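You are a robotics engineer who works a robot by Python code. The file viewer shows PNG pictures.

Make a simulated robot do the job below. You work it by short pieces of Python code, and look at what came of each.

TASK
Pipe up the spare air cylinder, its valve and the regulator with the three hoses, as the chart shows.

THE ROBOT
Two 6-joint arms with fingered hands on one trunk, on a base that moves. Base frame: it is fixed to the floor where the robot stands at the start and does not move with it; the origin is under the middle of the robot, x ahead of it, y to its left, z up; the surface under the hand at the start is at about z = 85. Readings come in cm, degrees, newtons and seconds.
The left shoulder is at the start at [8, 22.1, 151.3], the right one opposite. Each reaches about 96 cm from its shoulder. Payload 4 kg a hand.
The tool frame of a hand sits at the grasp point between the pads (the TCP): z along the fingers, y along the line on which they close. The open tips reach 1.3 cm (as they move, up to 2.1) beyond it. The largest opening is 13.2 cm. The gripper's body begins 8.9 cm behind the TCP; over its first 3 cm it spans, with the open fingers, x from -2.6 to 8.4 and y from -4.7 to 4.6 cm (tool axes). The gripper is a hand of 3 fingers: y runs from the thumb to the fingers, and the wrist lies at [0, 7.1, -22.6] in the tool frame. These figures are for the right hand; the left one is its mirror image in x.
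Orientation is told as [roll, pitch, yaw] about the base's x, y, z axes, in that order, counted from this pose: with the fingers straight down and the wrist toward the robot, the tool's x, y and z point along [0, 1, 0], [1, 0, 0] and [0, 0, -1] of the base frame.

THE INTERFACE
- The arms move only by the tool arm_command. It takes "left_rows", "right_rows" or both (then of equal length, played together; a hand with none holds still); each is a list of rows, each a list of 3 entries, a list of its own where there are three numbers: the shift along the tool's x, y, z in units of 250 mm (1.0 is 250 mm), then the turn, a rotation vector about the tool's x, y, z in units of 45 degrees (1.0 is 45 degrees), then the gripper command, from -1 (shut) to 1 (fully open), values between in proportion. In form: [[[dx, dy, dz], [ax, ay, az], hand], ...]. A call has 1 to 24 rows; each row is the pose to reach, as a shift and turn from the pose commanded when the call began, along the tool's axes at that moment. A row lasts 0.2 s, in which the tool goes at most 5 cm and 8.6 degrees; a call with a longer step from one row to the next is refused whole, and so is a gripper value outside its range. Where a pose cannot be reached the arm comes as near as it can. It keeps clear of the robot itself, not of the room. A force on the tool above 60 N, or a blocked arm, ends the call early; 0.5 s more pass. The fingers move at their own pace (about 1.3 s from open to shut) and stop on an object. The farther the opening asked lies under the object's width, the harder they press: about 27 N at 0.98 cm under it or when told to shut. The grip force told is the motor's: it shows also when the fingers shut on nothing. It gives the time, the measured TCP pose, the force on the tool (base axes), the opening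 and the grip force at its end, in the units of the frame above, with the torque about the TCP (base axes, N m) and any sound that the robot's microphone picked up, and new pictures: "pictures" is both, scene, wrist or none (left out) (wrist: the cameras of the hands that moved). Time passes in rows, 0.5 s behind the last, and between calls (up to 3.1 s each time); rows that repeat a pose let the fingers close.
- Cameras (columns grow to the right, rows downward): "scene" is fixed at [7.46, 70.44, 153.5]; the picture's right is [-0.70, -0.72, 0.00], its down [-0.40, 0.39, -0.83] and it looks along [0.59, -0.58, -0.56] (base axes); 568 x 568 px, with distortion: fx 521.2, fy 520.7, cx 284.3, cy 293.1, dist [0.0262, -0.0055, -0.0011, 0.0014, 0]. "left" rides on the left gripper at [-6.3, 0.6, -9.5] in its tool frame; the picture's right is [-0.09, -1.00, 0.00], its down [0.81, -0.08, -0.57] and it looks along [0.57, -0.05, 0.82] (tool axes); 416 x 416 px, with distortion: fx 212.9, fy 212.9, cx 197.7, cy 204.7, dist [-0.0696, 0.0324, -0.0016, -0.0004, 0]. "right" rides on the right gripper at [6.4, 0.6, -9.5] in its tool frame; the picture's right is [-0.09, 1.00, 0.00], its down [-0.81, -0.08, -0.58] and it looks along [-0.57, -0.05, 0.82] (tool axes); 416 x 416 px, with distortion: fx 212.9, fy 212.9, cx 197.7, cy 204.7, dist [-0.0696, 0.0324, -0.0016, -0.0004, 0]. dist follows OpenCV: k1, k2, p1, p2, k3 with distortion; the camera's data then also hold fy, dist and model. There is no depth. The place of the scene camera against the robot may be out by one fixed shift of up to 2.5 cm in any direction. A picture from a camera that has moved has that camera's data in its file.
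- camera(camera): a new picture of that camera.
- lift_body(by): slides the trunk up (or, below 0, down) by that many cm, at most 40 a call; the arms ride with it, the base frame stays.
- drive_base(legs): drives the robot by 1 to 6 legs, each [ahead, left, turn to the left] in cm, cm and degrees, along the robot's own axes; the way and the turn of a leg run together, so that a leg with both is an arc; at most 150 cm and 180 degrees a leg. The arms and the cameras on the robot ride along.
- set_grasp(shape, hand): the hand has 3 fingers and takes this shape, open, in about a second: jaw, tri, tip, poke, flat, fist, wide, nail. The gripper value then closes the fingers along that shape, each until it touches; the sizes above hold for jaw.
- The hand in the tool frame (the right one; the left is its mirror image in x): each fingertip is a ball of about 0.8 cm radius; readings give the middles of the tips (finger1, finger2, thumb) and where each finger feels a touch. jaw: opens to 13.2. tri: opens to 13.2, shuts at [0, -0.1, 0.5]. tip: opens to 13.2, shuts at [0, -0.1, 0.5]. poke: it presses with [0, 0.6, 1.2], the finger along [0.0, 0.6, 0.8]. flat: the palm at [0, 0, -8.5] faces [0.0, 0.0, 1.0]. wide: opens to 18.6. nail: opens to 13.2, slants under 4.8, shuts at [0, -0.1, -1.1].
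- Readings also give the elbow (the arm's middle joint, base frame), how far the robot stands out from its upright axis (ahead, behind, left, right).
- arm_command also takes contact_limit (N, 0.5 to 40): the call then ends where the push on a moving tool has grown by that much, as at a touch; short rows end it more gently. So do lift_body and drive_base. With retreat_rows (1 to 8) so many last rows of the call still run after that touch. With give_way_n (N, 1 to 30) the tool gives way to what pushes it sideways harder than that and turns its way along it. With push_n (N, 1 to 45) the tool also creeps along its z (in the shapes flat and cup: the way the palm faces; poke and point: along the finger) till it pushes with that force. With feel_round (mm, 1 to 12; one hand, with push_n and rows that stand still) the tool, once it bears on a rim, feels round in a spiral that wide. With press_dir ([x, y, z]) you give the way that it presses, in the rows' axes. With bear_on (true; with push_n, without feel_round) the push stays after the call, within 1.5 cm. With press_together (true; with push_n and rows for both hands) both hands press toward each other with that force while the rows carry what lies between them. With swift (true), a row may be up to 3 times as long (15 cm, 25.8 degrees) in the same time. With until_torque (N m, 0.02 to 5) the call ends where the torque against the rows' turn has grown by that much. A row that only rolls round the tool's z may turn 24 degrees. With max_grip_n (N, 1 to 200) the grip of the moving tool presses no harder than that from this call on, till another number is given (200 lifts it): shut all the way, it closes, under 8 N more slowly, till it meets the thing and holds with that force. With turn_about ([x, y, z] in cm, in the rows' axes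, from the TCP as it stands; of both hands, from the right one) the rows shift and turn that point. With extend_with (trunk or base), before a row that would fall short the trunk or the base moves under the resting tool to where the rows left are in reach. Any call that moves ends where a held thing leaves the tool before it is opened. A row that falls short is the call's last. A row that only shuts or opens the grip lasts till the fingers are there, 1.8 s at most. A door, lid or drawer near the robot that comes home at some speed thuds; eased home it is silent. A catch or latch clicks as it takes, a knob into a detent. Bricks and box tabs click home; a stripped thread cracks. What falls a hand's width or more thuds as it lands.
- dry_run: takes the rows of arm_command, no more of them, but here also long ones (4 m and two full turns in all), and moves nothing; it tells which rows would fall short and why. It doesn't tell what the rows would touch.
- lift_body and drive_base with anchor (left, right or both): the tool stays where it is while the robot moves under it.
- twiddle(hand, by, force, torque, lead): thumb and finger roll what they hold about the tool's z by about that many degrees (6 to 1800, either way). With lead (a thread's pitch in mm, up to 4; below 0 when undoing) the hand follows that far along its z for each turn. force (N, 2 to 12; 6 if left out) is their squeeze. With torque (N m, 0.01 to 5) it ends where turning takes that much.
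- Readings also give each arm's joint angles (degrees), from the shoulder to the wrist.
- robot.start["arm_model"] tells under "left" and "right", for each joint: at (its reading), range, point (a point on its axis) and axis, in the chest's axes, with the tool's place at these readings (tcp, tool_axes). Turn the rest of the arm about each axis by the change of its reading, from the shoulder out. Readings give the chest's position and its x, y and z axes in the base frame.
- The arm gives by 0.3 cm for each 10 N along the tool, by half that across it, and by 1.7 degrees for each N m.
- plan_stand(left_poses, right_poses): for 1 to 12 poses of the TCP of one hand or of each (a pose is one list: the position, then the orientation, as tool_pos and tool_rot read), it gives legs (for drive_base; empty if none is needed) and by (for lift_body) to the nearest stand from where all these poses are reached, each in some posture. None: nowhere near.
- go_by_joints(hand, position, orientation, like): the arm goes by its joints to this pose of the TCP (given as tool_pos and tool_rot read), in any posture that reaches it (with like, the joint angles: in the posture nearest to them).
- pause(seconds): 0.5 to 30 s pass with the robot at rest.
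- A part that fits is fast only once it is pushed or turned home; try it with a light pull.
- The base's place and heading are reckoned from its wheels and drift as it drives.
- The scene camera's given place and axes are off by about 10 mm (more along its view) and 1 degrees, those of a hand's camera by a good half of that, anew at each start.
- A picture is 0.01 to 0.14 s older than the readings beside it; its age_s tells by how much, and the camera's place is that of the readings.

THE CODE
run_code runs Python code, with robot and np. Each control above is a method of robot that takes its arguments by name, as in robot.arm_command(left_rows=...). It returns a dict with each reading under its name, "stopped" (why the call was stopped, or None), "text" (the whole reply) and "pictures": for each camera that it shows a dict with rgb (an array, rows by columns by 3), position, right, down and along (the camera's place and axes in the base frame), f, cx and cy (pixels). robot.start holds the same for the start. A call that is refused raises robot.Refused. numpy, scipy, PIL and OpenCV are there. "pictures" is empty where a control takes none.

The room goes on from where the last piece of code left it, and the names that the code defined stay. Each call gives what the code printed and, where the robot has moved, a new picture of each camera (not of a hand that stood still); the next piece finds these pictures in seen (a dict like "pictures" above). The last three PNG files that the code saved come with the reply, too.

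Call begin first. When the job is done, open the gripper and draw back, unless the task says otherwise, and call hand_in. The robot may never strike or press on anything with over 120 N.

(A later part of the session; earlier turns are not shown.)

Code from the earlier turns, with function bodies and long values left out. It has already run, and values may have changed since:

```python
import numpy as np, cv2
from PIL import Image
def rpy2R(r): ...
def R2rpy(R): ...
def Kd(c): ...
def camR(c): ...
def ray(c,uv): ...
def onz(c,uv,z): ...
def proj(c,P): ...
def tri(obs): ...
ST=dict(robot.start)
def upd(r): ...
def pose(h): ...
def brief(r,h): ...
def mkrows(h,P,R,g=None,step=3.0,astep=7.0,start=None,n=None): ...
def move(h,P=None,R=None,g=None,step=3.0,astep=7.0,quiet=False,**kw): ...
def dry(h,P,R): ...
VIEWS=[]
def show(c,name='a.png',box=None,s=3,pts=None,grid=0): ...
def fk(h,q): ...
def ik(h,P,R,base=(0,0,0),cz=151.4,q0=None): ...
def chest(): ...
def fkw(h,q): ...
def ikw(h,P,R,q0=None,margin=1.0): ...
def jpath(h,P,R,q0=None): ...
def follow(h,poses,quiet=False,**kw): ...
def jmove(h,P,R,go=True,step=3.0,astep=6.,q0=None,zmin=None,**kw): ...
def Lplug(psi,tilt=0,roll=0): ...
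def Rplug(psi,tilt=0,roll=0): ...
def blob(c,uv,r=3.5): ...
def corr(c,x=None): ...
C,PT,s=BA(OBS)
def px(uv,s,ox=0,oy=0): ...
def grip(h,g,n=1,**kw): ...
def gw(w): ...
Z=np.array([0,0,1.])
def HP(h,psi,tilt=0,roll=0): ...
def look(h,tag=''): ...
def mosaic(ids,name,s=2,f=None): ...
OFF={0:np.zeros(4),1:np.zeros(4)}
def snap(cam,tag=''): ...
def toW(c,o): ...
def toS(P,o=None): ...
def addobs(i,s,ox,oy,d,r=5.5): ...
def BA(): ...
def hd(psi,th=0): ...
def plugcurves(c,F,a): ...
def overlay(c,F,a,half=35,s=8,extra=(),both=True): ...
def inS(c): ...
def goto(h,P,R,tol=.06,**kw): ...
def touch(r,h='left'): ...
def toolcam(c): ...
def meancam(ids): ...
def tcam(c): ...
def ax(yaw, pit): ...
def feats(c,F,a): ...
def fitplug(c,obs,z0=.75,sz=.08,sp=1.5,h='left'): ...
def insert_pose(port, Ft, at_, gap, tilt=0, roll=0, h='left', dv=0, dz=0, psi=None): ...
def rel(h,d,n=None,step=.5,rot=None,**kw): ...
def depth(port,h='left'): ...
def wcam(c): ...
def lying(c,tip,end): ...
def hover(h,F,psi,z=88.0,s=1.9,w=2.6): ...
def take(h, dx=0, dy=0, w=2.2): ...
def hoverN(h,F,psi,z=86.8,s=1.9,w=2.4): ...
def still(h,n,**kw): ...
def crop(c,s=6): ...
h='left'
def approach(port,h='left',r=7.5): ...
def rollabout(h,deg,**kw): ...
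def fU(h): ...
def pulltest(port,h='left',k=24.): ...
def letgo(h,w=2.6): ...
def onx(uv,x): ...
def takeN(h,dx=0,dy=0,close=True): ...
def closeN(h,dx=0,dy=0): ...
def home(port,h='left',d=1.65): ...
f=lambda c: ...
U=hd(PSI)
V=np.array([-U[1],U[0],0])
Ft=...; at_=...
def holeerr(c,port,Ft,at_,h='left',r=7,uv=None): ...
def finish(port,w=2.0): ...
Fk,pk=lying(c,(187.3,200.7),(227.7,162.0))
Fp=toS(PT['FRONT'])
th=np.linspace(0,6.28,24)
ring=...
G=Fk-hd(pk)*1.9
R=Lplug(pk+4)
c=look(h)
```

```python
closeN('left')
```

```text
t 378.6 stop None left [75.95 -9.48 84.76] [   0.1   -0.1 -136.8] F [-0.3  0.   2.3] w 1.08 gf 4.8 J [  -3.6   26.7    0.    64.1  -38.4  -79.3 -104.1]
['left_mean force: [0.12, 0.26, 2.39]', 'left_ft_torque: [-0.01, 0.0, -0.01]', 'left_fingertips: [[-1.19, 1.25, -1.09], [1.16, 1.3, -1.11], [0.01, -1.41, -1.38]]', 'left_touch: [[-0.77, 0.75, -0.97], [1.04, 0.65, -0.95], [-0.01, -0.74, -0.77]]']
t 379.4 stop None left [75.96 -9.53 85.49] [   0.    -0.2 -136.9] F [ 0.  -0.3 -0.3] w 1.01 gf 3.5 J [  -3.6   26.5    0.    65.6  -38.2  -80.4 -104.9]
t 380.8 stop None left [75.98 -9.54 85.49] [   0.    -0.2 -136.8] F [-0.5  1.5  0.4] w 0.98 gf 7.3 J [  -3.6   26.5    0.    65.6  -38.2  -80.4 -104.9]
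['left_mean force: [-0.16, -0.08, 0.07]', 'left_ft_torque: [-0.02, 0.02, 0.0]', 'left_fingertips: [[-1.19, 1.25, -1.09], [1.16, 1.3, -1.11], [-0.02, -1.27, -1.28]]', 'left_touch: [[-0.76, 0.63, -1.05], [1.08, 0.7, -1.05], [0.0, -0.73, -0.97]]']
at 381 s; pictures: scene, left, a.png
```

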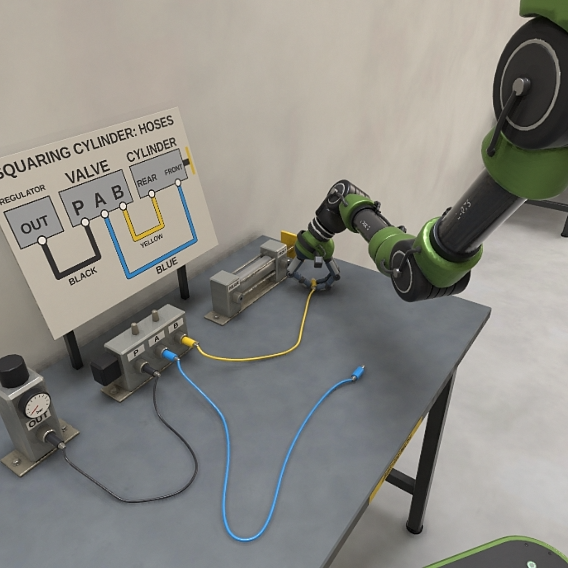

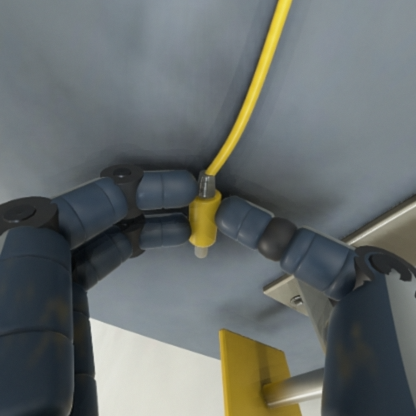

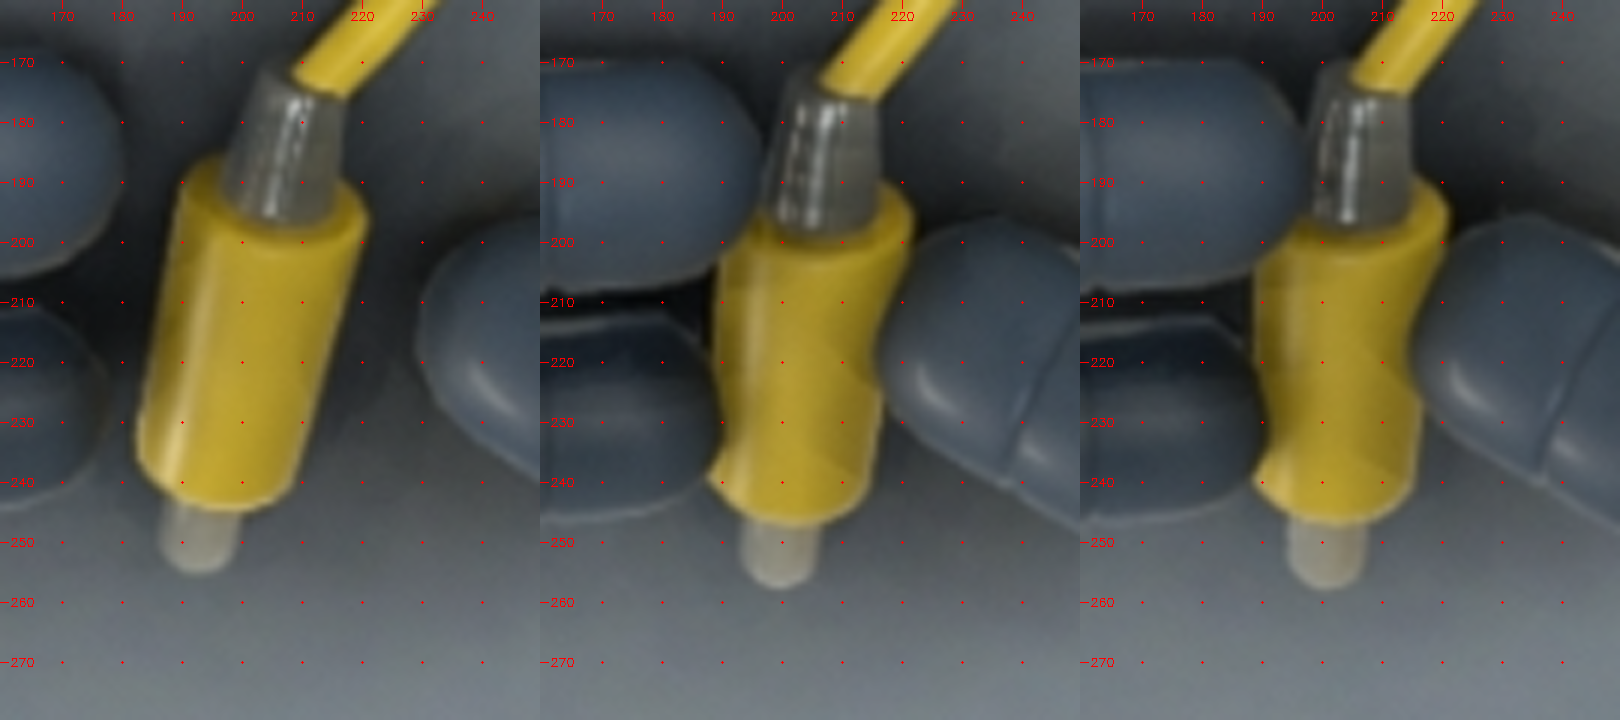

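```python
p,R=pose(h);move(h,p+[-2,.5,1],R,step=.6);p,R=pose(h);move(h,p+[0,0,3.3],R,step=.8)
Ft,at_=fitplug(tcam(c),dict(tip_v=257.8,tip_u=200.5,sf_v=246.5,sf_u=202.0,sr_v=201.5,sr_u=204.8,ce_v=175.3),z0=-.85,sz=.02,sp=1)
P,R=insert_pose('REAR',Ft,at_,5);r=jmove('left',P,R,zmin=88.5,step=1.5,astep=4)
if r is not None:
    P,R=insert_pose('REAR',Ft,at_,3);goto('left',P,R,step=1,tol=.2)
    c=look('left');Image.fromarray(overlay(tcam(c),Ft,at_,half=50,s=7)).save('a.png');e=holeerr(c,'REAR',Ft,at_)
```

```text
t 382.2 stop None left [73.89 -9.19 86.44] [   0.    -0.2 -136.9] F [-0.5  0.1 -0.4] w 0.98 gf 7.2 J [  -4.2   22.8    0.    72.9  -38.1  -83.6 -106.7]
t 383.7 stop None left [73.9  -8.92 89.67] [   0.    -0.2 -136.9] F [ 0.2  0.  -0.6] w 0.98 gf 7.8 J [  -4.2   22.9    0.    78.3  -37.8  -88.  -110.1]
fit [ 1.76 -0.2  -0.86 -3.03 -0.69] res [ 0.57  0.19 -2.16 -0.24 -0.69  0.07  1.7  -0.55 -0.69]
t 387.3 stop None left [71.6   8.91 89.75] [ -0.3  -0.1 -83.4] F [ 0.4  0.4 -0.6] w 0.86 gf 7.8 J [  13.7   19.4    0.    83.5  -40.9 -111.9  -84.2]
t 388.4 stop None left [73.42  9.45 89.56] [ -0.5  -0.1 -83.3] F [ 1.2  0.1 -0.7] w 0.87 gf 7.8 J [  14.8   22.4    0.    79.   -40.6 -110.3  -84.1]
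uv [197.61 284.16] pred [197.54 288.63] hole-tip (U,V,Z) [ 2.84 -0.05 -0.05] map [ 3.13 -0.04  0.08]
at 389 s; pictures: scene, left, a.png
```

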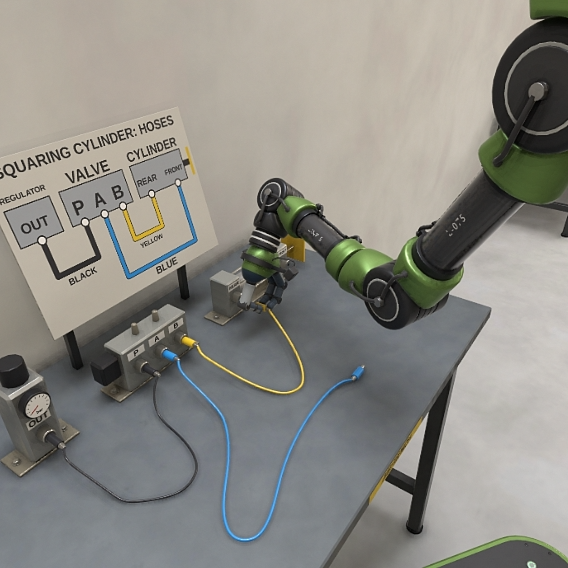

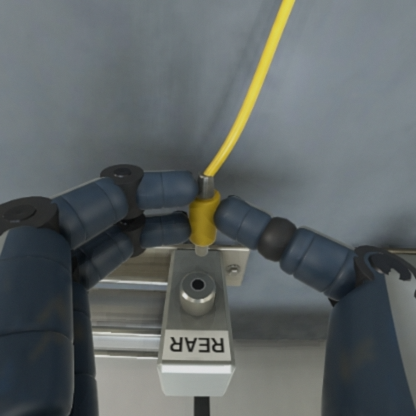

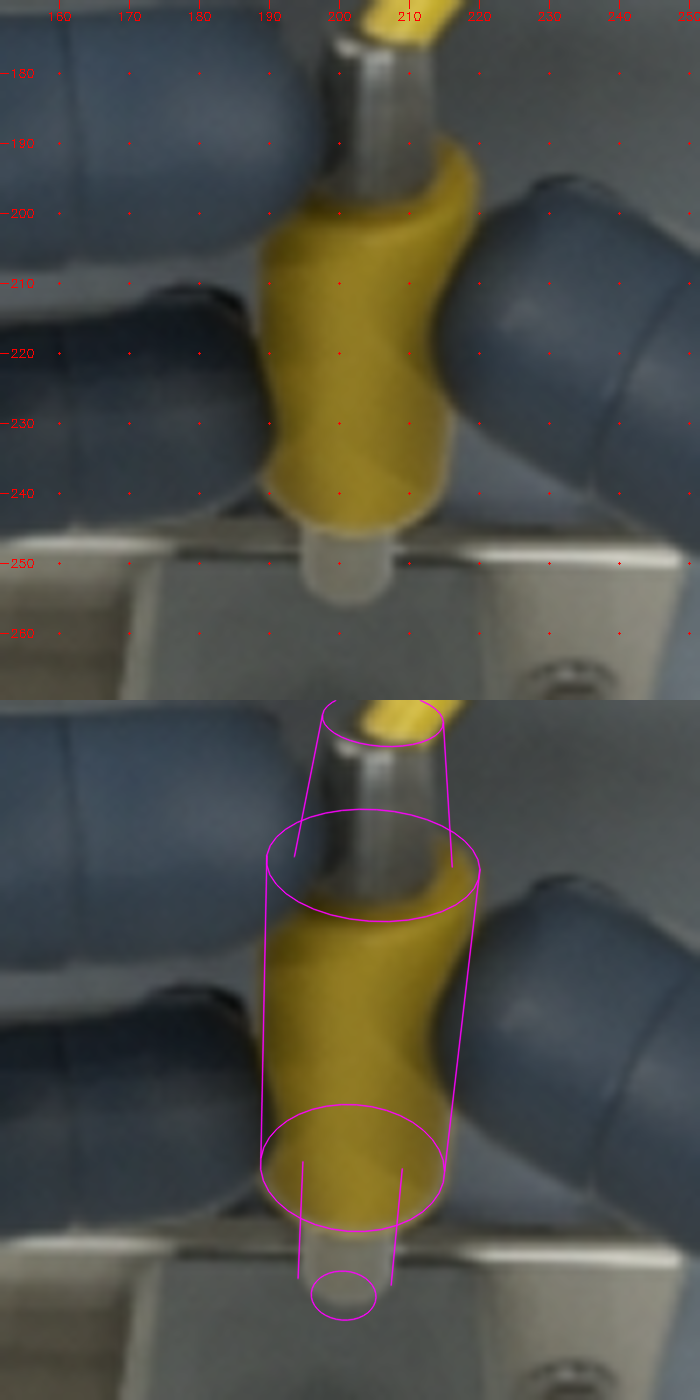

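```python
Ft,at_=fitplug(tcam(c),dict(tip_v=256.0,tip_u=201.0,sf_v=245.6,sf_u=202.2,sr_v=201.5,sr_u=204.3,ce_v=175.8),z0=-.82,sz=.02,sp=2.5)
OFF[2][:3]+=.15*U
P,R=insert_pose('REAR',Ft,at_,3);move('left',P,R,step=1)
approach('REAR')
```

```text
fit [ 1.72 -0.21 -0.83 -3.79  1.07] res [ 1.13  0.21 -2.01 -0.24 -0.4   0.03  1.03 -0.29  0.43]
t 389.4 stop None left [73.44  9.47 89.76] [  0.6   0.3 -84.4] F [-0.4 -0.1 -0.2] w 0.87 gf 7.7 J [  14.4   21.7    0.    80.3  -41.1 -109.4  -84.4]
uv [199.06 282.19] pred [197.14 283.68] hole-tip (U,V,Z) [ 2.86 -0.04 -0.05] map [ 2.95 -0.16 -0.  ]
t 390.9 stop None left [74.71  9.58 89.64] [  0.6   0.3 -84.4] F [-0.1  0.1 -0.5] w 0.91 gf 7.5 J [  14.9   23.6    0.    77.2  -40.9 -108.3  -84. ]
uv [200.29 270.18] pred [201.27 272.89] hole-tip (U,V,Z) [ 1.58  0.   -0.03] map [1.75 0.07 0.05]
t 392.2 stop None left [75.48  9.82 89.62] [  0.6   0.3 -84.4] F [ 0.3 -0.1 -0.3] w 0.91 gf 7.8 J [  15.1   24.8    0.    75.3  -40.8 -107.6  -83.8]
uv [201.1  261.96] pred [199.3  264.49] hole-tip (U,V,Z) [ 0.79  0.03 -0.01] map [ 0.94 -0.07  0.05]
t 396.5 stop stopped in row 15 (left hand): the force on the tool changed by as much as was asked; the commanded pose now lies on the row's line, as far along as the tool got left [76.84  9.94 89.86] [  0.5   0.3 -84.4] F [-1.7 -1.4 -1.6] w 0.84 gf 11.1 J [  15.6   26.9    0.    72.   -40.6 -106.3  -83.3]
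['left_mean force: [-1.21, -1.12, -0.48]', 'left_ft_torque: [-0.01, -0.02, -0.04]', 'left_fingertips: [[-1.12, 1.16, -1.11], [1.19, 1.17, -1.13], [-0.06, -1.27, -1.14]]', 'left_touch: [[-0.76, 0.71, -0.86], [1.06, 0.57, -0.87], [0.04, -0.72, -0.98]]']
depth 0.41 V -0.05 Z 0.19
at 397 s; pictures: scene, left, a.png
```

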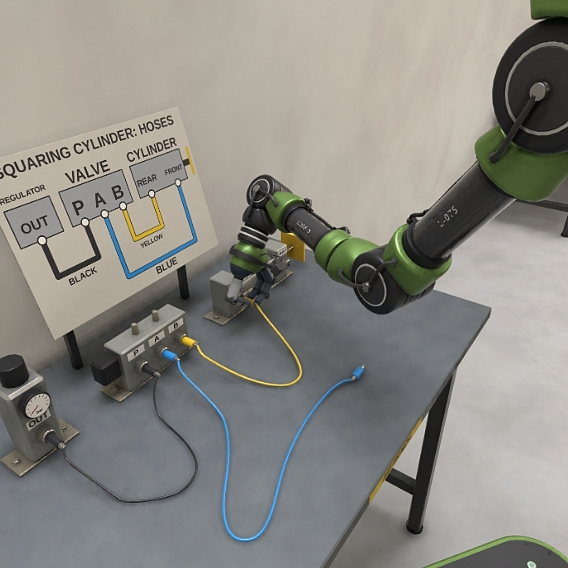

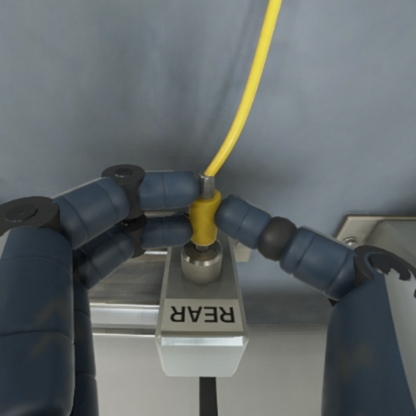

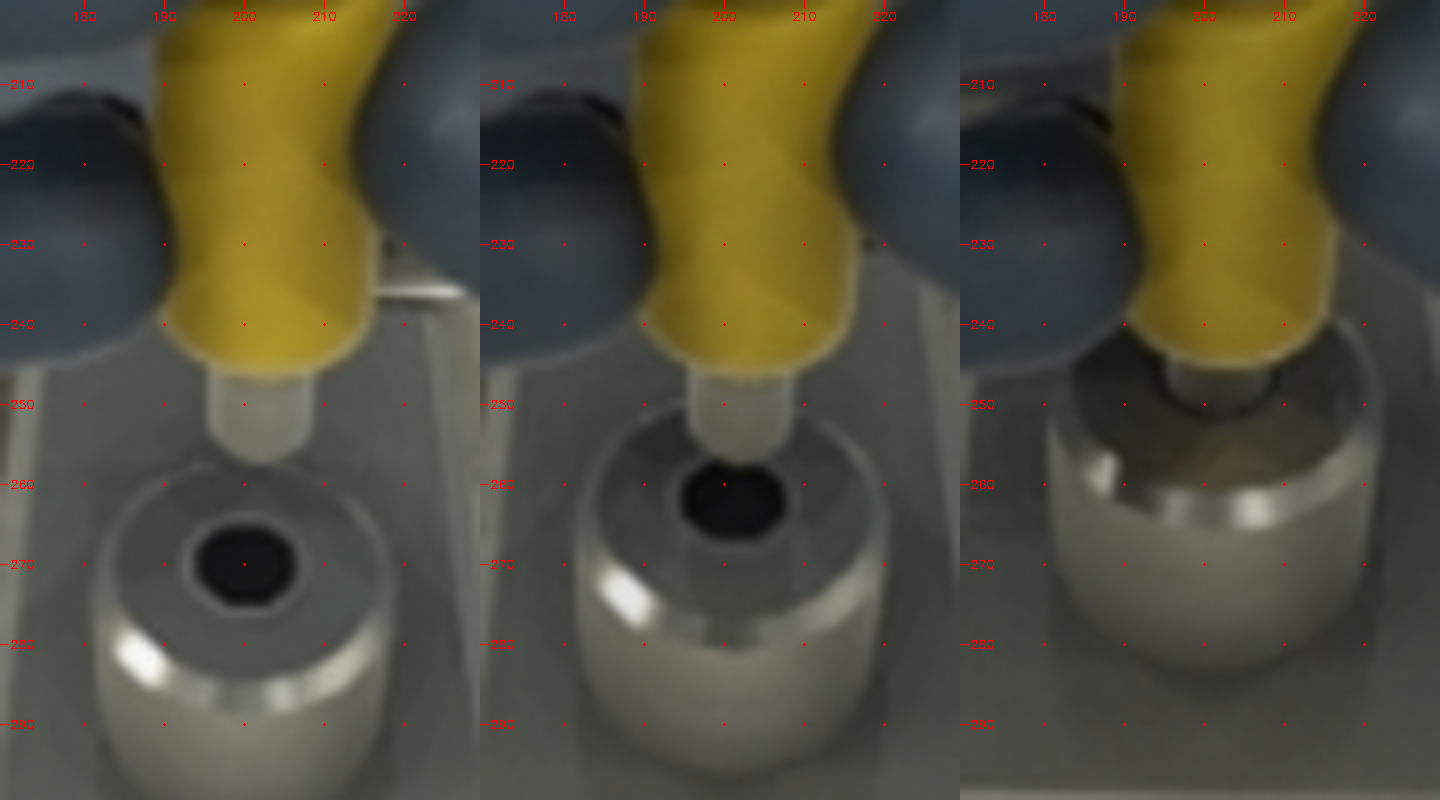

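```python
rel(h,[0,-.03,-.09],step=.1)
finish('REAR',2.4)
```

```text
t 397.5 stop None left [76.82  9.93 89.81] [  0.6   0.3 -84.4] F [0.3 0.4 0.4] w 0.84 gf 7.9 J [  15.6   26.9    0.    72.   -40.6 -106.3  -83.2]
t 398.3 stop None left [76.82  9.94 89.58] [  0.5   0.3 -84.4] F [-0.6  0.1  0. ] w 0.84 gf 17.3 J [  15.6   26.9    0.    72.   -40.5 -106.3  -83.2]
['left_mean force: [-0.21, -0.68, -0.23]', 'left_ft_torque: [0.01, -0.03, -0.02]', 'left_fingertips: [[-1.12, 1.16, -1.11], [1.22, 1.03, -1.06], [0.02, -1.22, -1.27]]', 'left_touch: [[-0.72, 0.67, -0.71], [1.07, 0.58, -0.94], [0.03, -0.61, -1.13]]']
t 403.4 stop None left [77.59 10.2  89.55] [  0.5   0.5 -84.4] F [-16.3  -2.5   1.5] w 0.77 gf 24.1 J [  16.    29.1    0.    68.   -40.3 -104.9  -82.6]
['left_ft_torque: [0.06, -0.2, -0.06]', 'left_fingertips: [[-1.12, 1.16, -1.11], [1.22, 1.03, -1.06], [0.02, -1.22, -1.27]]', 'left_touch: [[-0.75, 0.68, -0.86], [1.1, 0.58, -1.15], [-0.06, -0.57, -1.17]]', 'heard: snap']
depth 1.2 V 0.06 Z -0.13
t 405.4 stop None left [77.56 10.18 89.56] [  0.7   0.3 -84.4] F [-6.3  0.4  1. ] w 0.74 gf 24.1 J [  15.9   28.5    0.    69.2  -40.5 -105.2  -82.7]
pull -4.1
t 407.3 stop None left [77.62 10.1  89.75] [  0.7   0.3 -84.5] F [ 3.9 -0.1  1.7] w 0.73 gf 23.6 J [  15.8   28.2    0.    70.   -40.5 -105.5  -82.9]
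pull 4.7
depth 1.21 V -0.03 Z 0.07
t 408.5 stop None left [77.62 10.11 89.73] [  0.7   0.3 -84.4] F [2.2 0.6 2.3] w 0.73 gf 23.8 J [  15.9   28.3    0.    69.7  -40.4 -105.5  -82.9]
t 409.9 stop None left [77.59 10.16 89.68] [  0.6   0.4 -84.3] F [-0.2 -0.3 -0.8] w 2.47 gf 0.0 J [  15.9   28.3    0.    69.6  -40.4 -105.4  -82.8]
t 411.6 stop None left [76.76  9.97 92.53] [  0.6   0.4 -84.3] F [-0.5  0.6  0.1] w 2.47 gf 0.1 J [  15.6   27.3    0.    76.2  -41.5 -109.8  -86.4]
t 412.9 stop None left [73.16  9.37 94.83] [  0.6   0.3 -84.4] F [-0.1 -1.2  0.3] w 2.47 gf 0.2 J [  14.2   22.5    0.    87.5  -43.4 -115.5  -90.1]
at 413 s; pictures: scene, left, a.png, b.png
```

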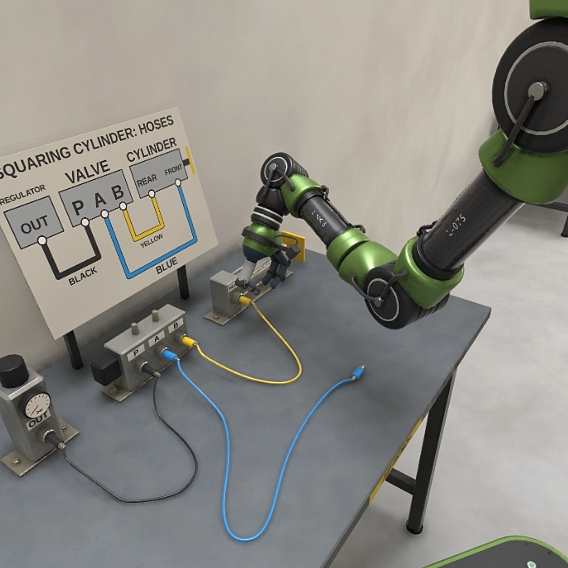

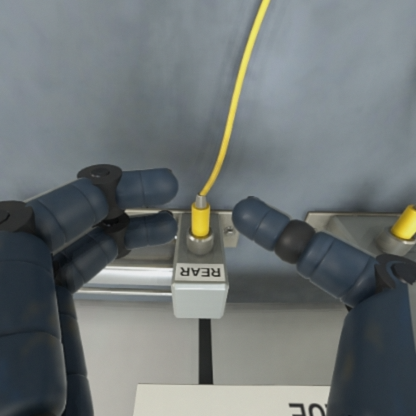

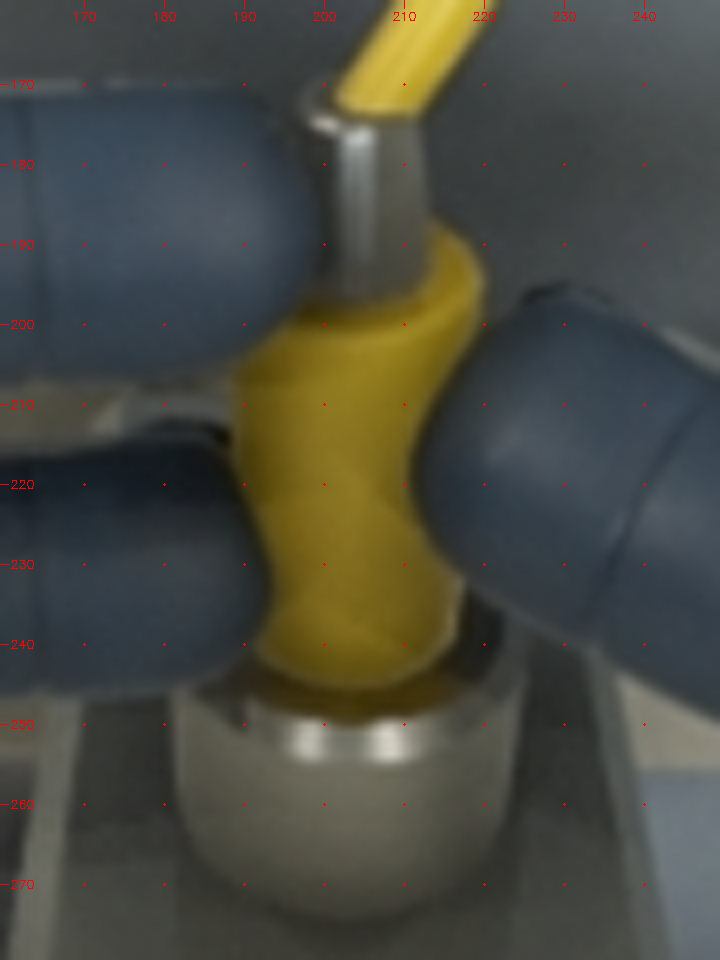

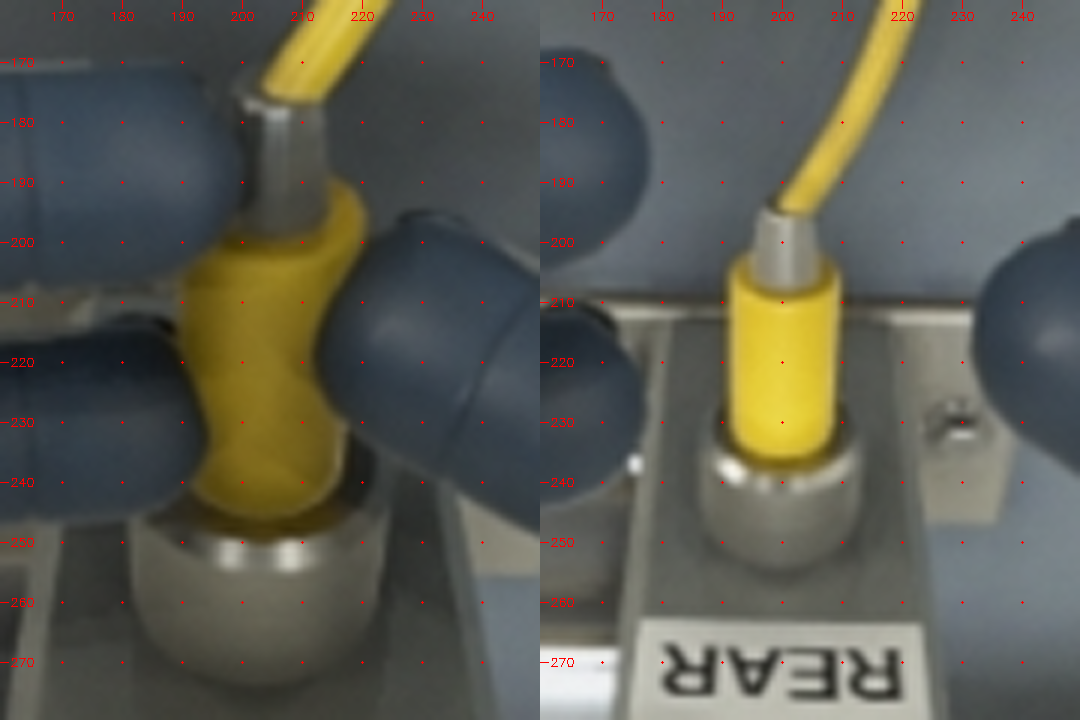

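```python
grip('left',gw(5),max_grip_n=8)
jmove('left',[64,9,95],Lplug(-40,0),zmin=92)
dry('left',[49.5,9.5,92],Lplug(-78,0))
jmove('left',[49.5,9.5,92],Lplug(-78,0),zmin=90)
c=look('left');show(c,'a.png',(140,120,260,240),s=8,grid=10);print(ST['left_elbow'])
```

```text
t 416.3 stop None left [63.83  8.95 95.  ] [   0.1    0.3 -130. ] F [0.3 0.4 0.1] w 5.02 gf 0.1 J [  11.7    1.7    0.   115.7  -35.7  -95.4 -126.6]
every row is in reach
left fingertips at the last pose, as now bent (base frame): [[46.1, 10.0, 92.9], [46.6, 7.7, 92.9], [52.9, 10.2, 93.0]]
t 418.7 stop None left [49.65  9.48 92.13] [  -0.1   -0.2 -168.1] F [-0.6 -1.1 -0.2] w 5.02 gf 0.0 J [  13.   -27.     0.   135.5  -16.4  -71.9 -155.4]
[9.51, 15.35, 107.67]
at 419 s; pictures: scene, left, a.png
```

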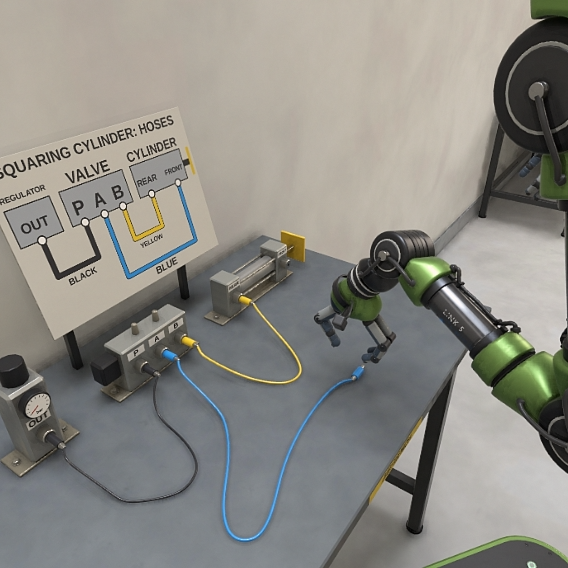

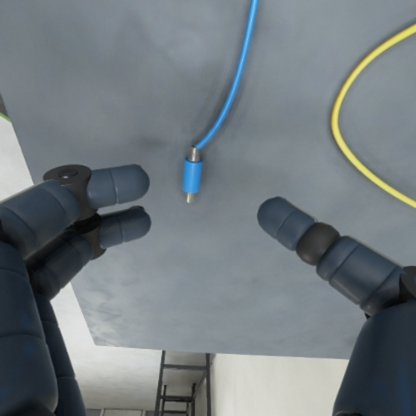

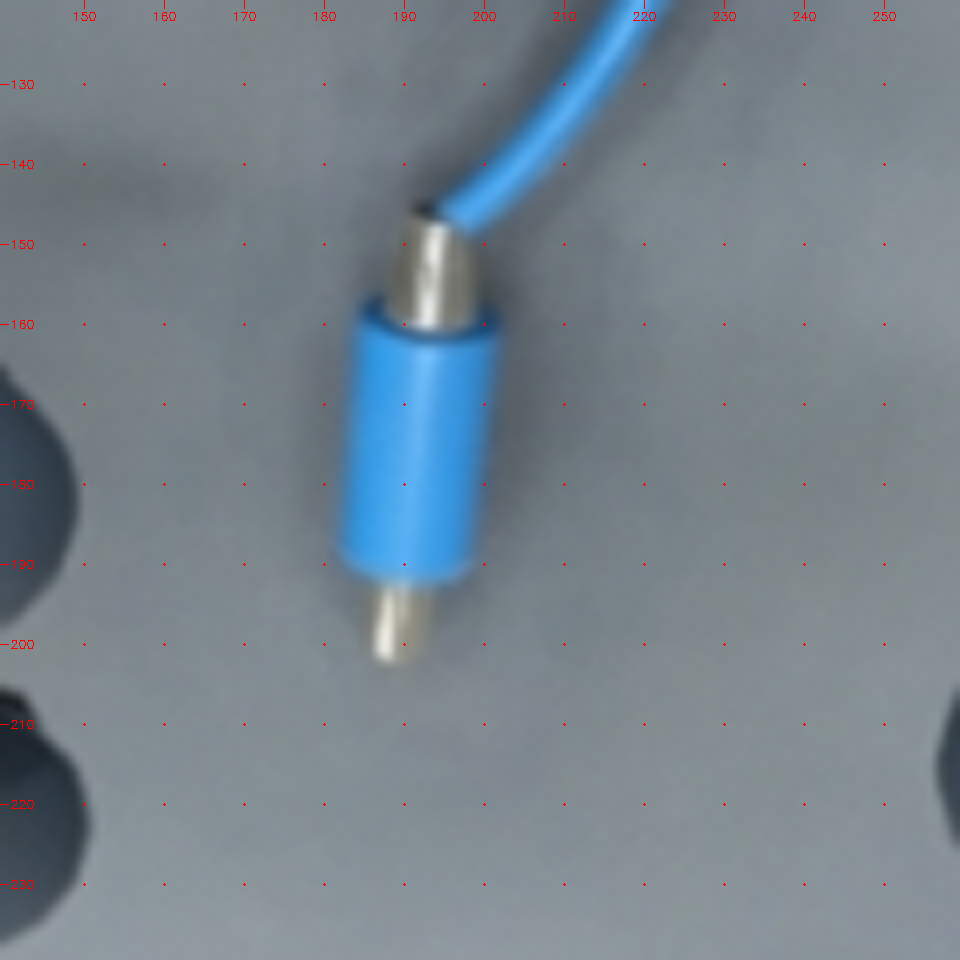

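```python
Fk,pk=lying(c,(189.0,202.6),(194.3,146.4))
c=hover('left',Fk,pk,z=86.8,s=1.8,w=2.4)
Image.open('a.png').save('b.png')
takeN('left',0,0,close=False)
```

```text
plug [49.72  6.12 85.68] psi -78.5 len 5.02
t 422.4 stop None left [49.35  7.88 86.73] [   0.2    0.  -168.5] F [-0.2  0.  -0.1] w 2.53 gf 0.0 J [   8.7  -28.1    0.   127.1  -19.8  -63.9 -148.3]
t 426.6 stop stopped in row 13 (left hand): the force on the tool changed by as much as was asked; the commanded pose now lies on the row's line, as far along as the tool got left [49.31  7.86 84.98] [   0.3    0.1 -168.5] F [0.3 0.2 2.5] w 2.44 gf 0.0 J [   8.6  -28.1    0.   123.9  -20.4  -60.8 -146.9]
t 427.9 stop None left [49.26  7.84 85.03] [   0.2    0.1 -168.5] F [-0.4  0.7  3.2] w 2.39 gf 0.0 J [   8.6  -28.1    0.   124.   -20.5  -60.9 -146.9]
['left_mean force: [0.48, 0.54, 3.14]', 'left_ft_torque: [-0.01, -0.03, 0.0]', 'left_fingertips: [[-1.18, 2.01, -0.99], [1.18, 2.06, -1.1], [-0.01, -2.04, -1.17]]', 'left_touch: [-, -, [-0.18, -2.01, -0.09]]']
at 428 s; pictures: scene, left, b.png, a.png
```

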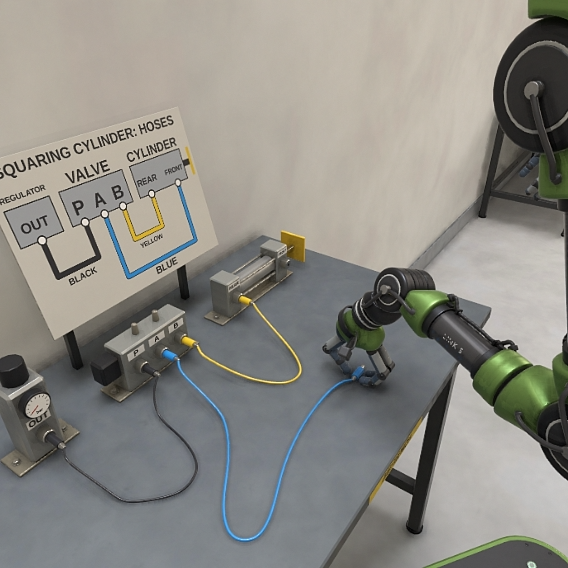

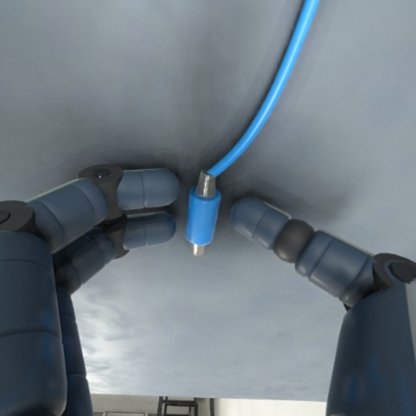

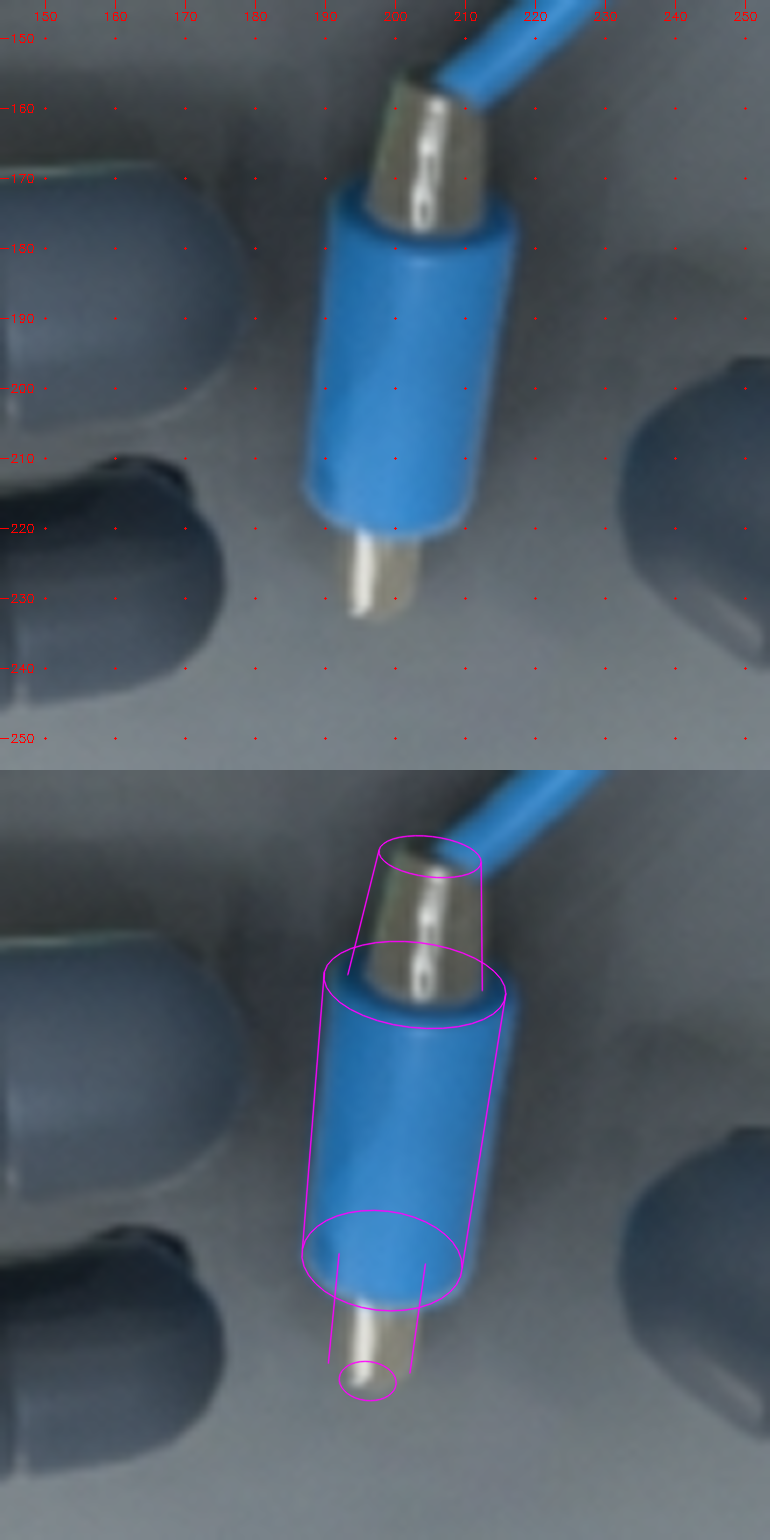

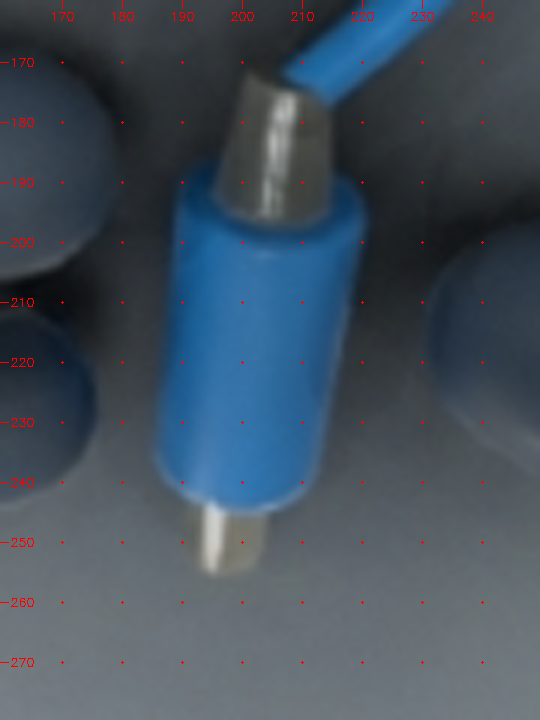

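```python
closeN('left',-.08,0)
```

```text
t 430.9 stop None left [49.23  8.03 84.88] [   0.2    0.2 -168.6] F [0.2 1.9 3.9] w 2.49 gf 0.2 J [   8.7  -28.3    0.   124.   -20.5  -60.6 -146.9]
['left_mean force: [0.2, 0.43, 2.54]', 'left_ft_torque: [0.06, -0.02, 0.02]', 'left_fingertips: [[-1.18, 2.01, -0.99], [1.18, 2.06, -1.1], [-0.05, -2.04, -1.23]]', 'left_touch: [-, -, [-0.23, -1.93, -0.2]]']
t 433.5 stop None left [49.31  7.83 84.73] [   0.2    0.1 -168.6] F [0.9 0.3 3.1] w 1.04 gf 5.2 J [   8.8  -28.2    0.   123.8  -20.3  -60.6 -147.1]
['left_mean force: [0.51, -0.26, 2.53]', 'left_ft_torque: [0.02, -0.04, -0.02]', 'left_fingertips: [[-1.21, 1.11, -1.06], [1.2, 1.28, -1.14], [-0.04, -1.25, -1.29]]', 'left_touch: [[-0.69, 0.63, -1.12], [1.09, 0.73, -1.03], [-0.08, -0.76, -0.82]]']
t 434.3 stop None left [49.31  7.95 85.5 ] [   0.2    0.  -168.6] F [-0.7  0.5  0.4] w 0.97 gf 3.5 J [   8.7  -28.2    0.   125.1  -20.1  -61.9 -147.5]
t 435.8 stop None left [49.32  7.94 85.5 ] [   0.2    0.  -168.6] F [-0.3 -1.4 -0.8] w 0.93 gf 7.6 J [   8.7  -28.2    0.   125.1  -20.1  -61.9 -147.5]
['left_mean force: [0.01, 0.38, -0.1]', 'left_ft_torque: [-0.02, -0.01, 0.02]', 'left_fingertips: [[-1.21, 1.11, -1.06], [1.2, 1.28, -1.14], [0.06, -1.33, -1.28]]', 'left_touch: [[-0.7, 0.7, -1.03], [1.11, 0.61, -1.05], [0.01, -0.6, -1.04]]']
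at 436 s; pictures: scene, left, a.png
```

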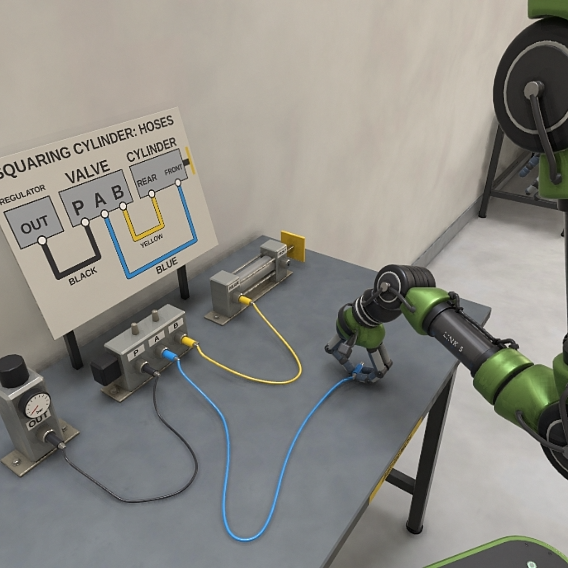

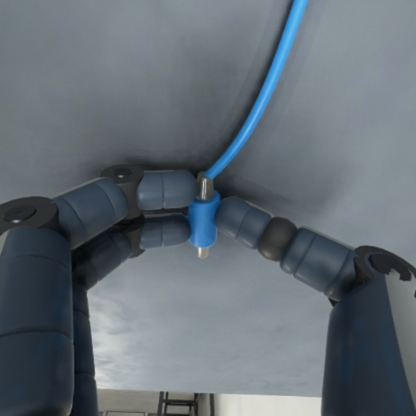

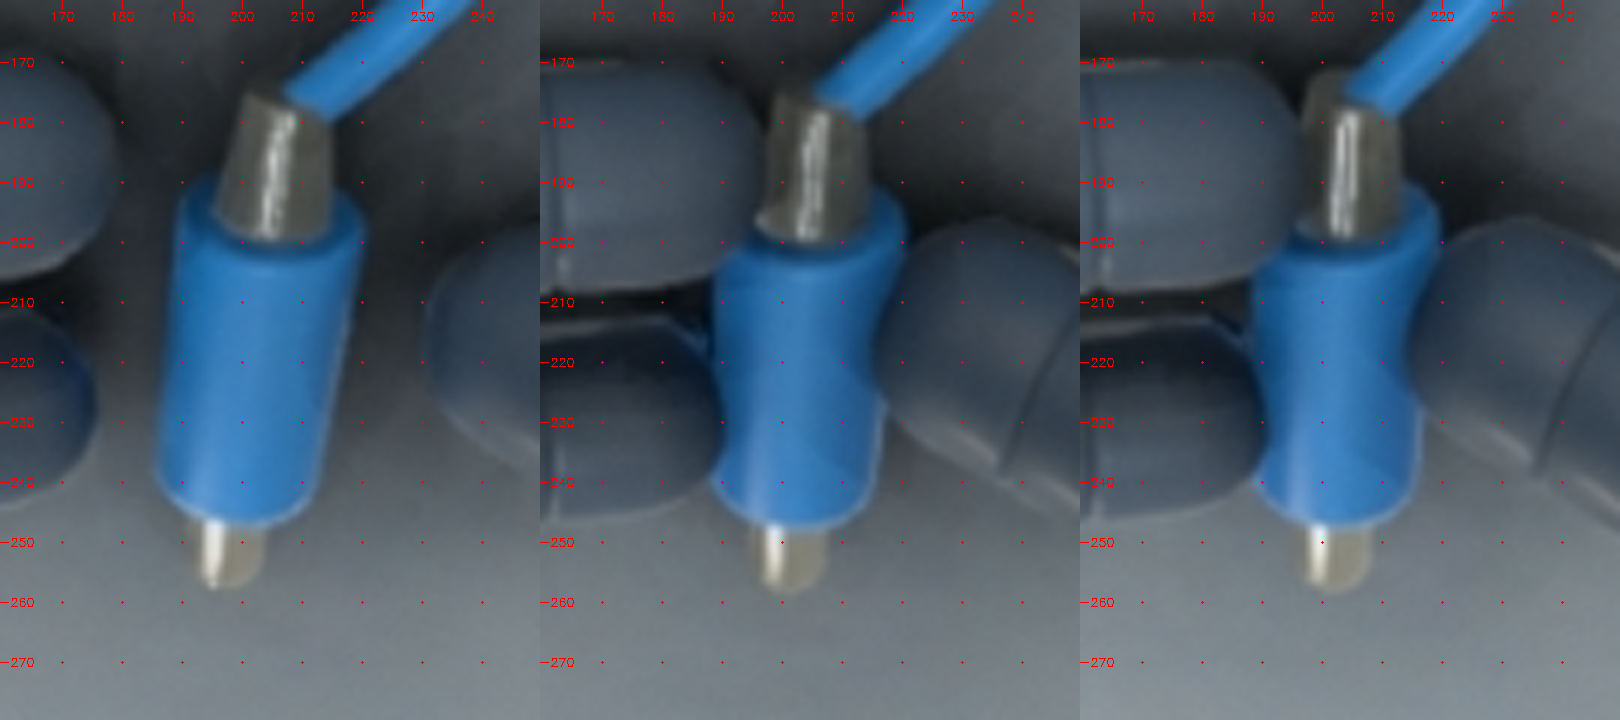

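```python
Ft,at_=fitplug(tcam(c),dict(tip_v=258.5,tip_u=202.2,sf_v=247.0,sf_u=202.7,sr_v=202.8,sr_u=203.8,ce_v=177),z0=-.85,sz=.02,sp=1.5)
p,R=pose(h);move(h,p+[0,0,4.3],R,step=.8)
r=jmove('left',[55,-5,89.8],Lplug(-55,0),zmin=88.5,step=1.8,astep=4)
if r is not None: r=jmove('left',[68,-10,89.8],Lplug(-25,0),zmin=88.5,step=1.8,astep=4)
if r is not None:
    P,R=insert_pose('FRONT',Ft,at_,3.3);r=jmove('left',P,R,zmin=88.5,step=1.2,astep=4)
    c=look('left');Image.fromarray(overlay(tcam(c),Ft,at_,half=50,s=7)).save('a.png');e=holeerr(c,'FRONT',Ft,at_)
```

```text
fit [ 1.82 -0.25 -0.86 -4.97 -0.47] res [ 0.5   0.01 -1.38  0.   -0.66 -0.02  1.2  -0.33 -0.31]
t 437.4 stop None left [49.36  7.93 89.87] [   0.3    0.  -168.6] F [-0.9  0.  -0.1] w 0.93 gf 7.9 J [   8.9  -27.7    0.   132.   -18.8  -68.8 -150.4]
t 440.0 stop None left [54.89 -4.93 89.78] [   0.    -0.2 -145. ] F [ 0.2 -0.2  0.3] w 0.92 gf 8.2 J [ -13.9   -5.7    0.   114.6  -38.3  -95.  -113.7]
t 442.2 stop None left [68.08 -9.99 89.61] [  -0.1    0.5 -114.7] F [-1.3 -0.8 -0.1] w 0.92 gf 7.6 J [  -9.1   20.3    0.    82.1  -41.6 -105.8  -90.6]
t 444.2 stop None left [75.7  -8.53 89.76] [ -0.3  -0.3 -85.7] F [0.5 0.2 0.4] w 0.92 gf 8.0 J [  -2.    36.7    0.    56.1  -35.7 -112.1  -66.1]
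uv [203.46 288.63] pred [203.17 289.08] hole-tip (U,V,Z) [ 3.33  0.12 -0.07] map [ 3.36  0.1  -0.06]
at 445 s; pictures: scene, left, a.png
```

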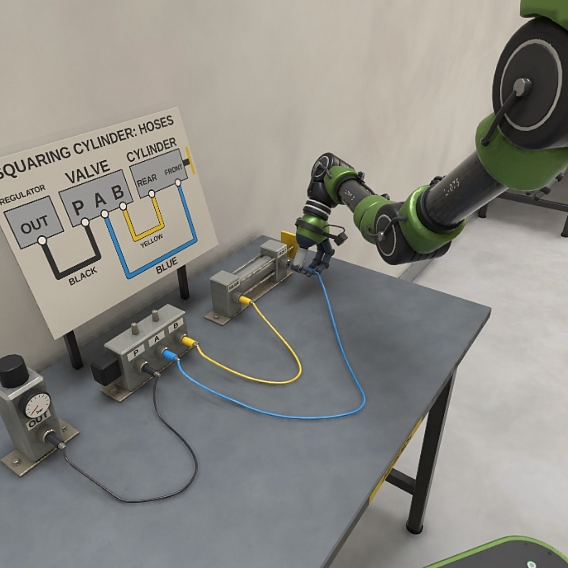

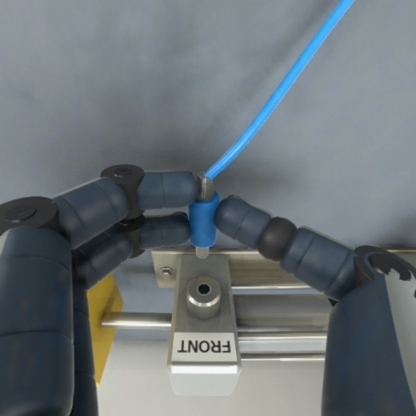

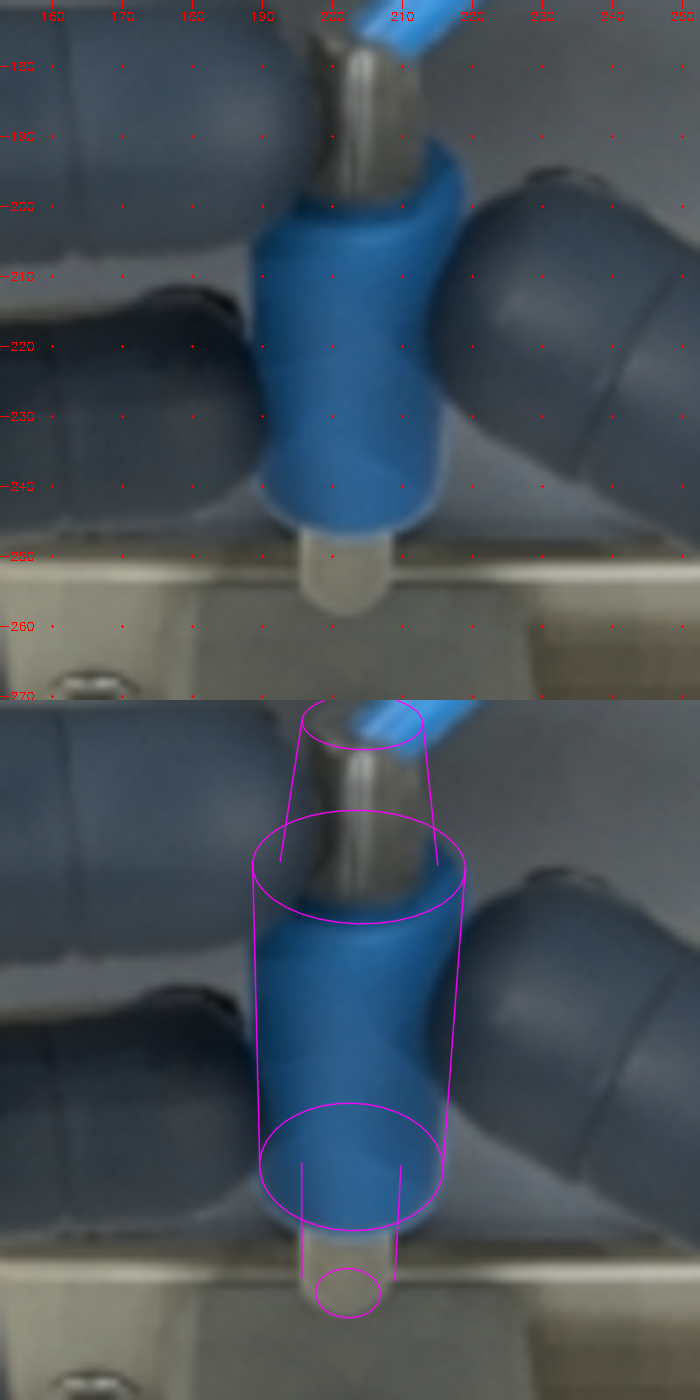

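```python
Fp=toS(PT['FRONT']);cl=[]
for a,b in[((214,555),(1046,477)),((175,664),(979,631))]:
    X,e=tri([(inS(VIEWS[82]),px(a,2)),(inS(VIEWS[86]),px(b,2,832))]);d=X-Fp;print(d@U,d@V,d[2],e);cl.append(d@V)
if max(cl)<-6.8: approach('FRONT')
```

```text
0.9845716197282578 -8.171050696810566 -3.280937378748348 [array([-0.16, -0.76]), array([-0.03,  1.15])]
1.3756642252559061 -8.49784562933771 3.2609354890492455 [array([ 0.21, -1.04]), array([-0.59,  1.65])]
uv [203.62 288.53] pred [203.32 288.96] hole-tip (U,V,Z) [ 3.33  0.13 -0.08] map [ 3.36  0.11 -0.07]
t 446.5 stop None left [77.43 -8.23 89.79] [ -0.2  -0.3 -85.7] F [ 0.1  0.1 -0.1] w 0.92 gf 7.0 J [  -0.9   39.8    0.    50.5  -35.4 -109.4  -65.5]
uv [202.48 273.31] pred [203.58 271.9 ] hole-tip (U,V,Z) [ 1.66  0.04 -0.03] map [ 1.57  0.1  -0.07]
t 448.0 stop None left [78.29 -7.95 89.76] [ -0.3  -0.3 -85.7] F [-0.5  0.2  0.2] w 0.88 gf 7.6 J [  -0.4   41.4    0.    47.6  -35.3 -108.1  -65.1]
uv [201.71 265.27] pred [201.95 262.98] hole-tip (U,V,Z) [ 0.85 -0.02  0.01] map [ 0.71 -0.01 -0.04]
t 452.7 stop stopped in row 16 (left hand): the force on the tool changed by as much as was asked; the commanded pose now lies on the row's line, as far along as the tool got left [79.74 -7.8  89.62] [ -0.2  -0.3 -85.7] F [-0.9 -0.9 -0.6] w 0.82 gf 10.6 J [   0.3   44.8    0.    41.1  -35.  -105.1  -63.9]
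['left_mean force: [-1.48, -0.59, -0.24]', 'left_ft_torque: [-0.02, 0.01, 0.01]', 'left_fingertips: [[-1.08, 1.2, -1.06], [1.15, 1.25, -1.13], [-0.05, -1.24, -1.27]]', 'left_touch: [[-0.93, 0.64, -0.76], [1.1, 0.56, -0.98], [0.15, -0.63, -1.07]]']
depth 0.74 V -0.05 Z -0.06
at 453 s; pictures: scene, left, a.png
```

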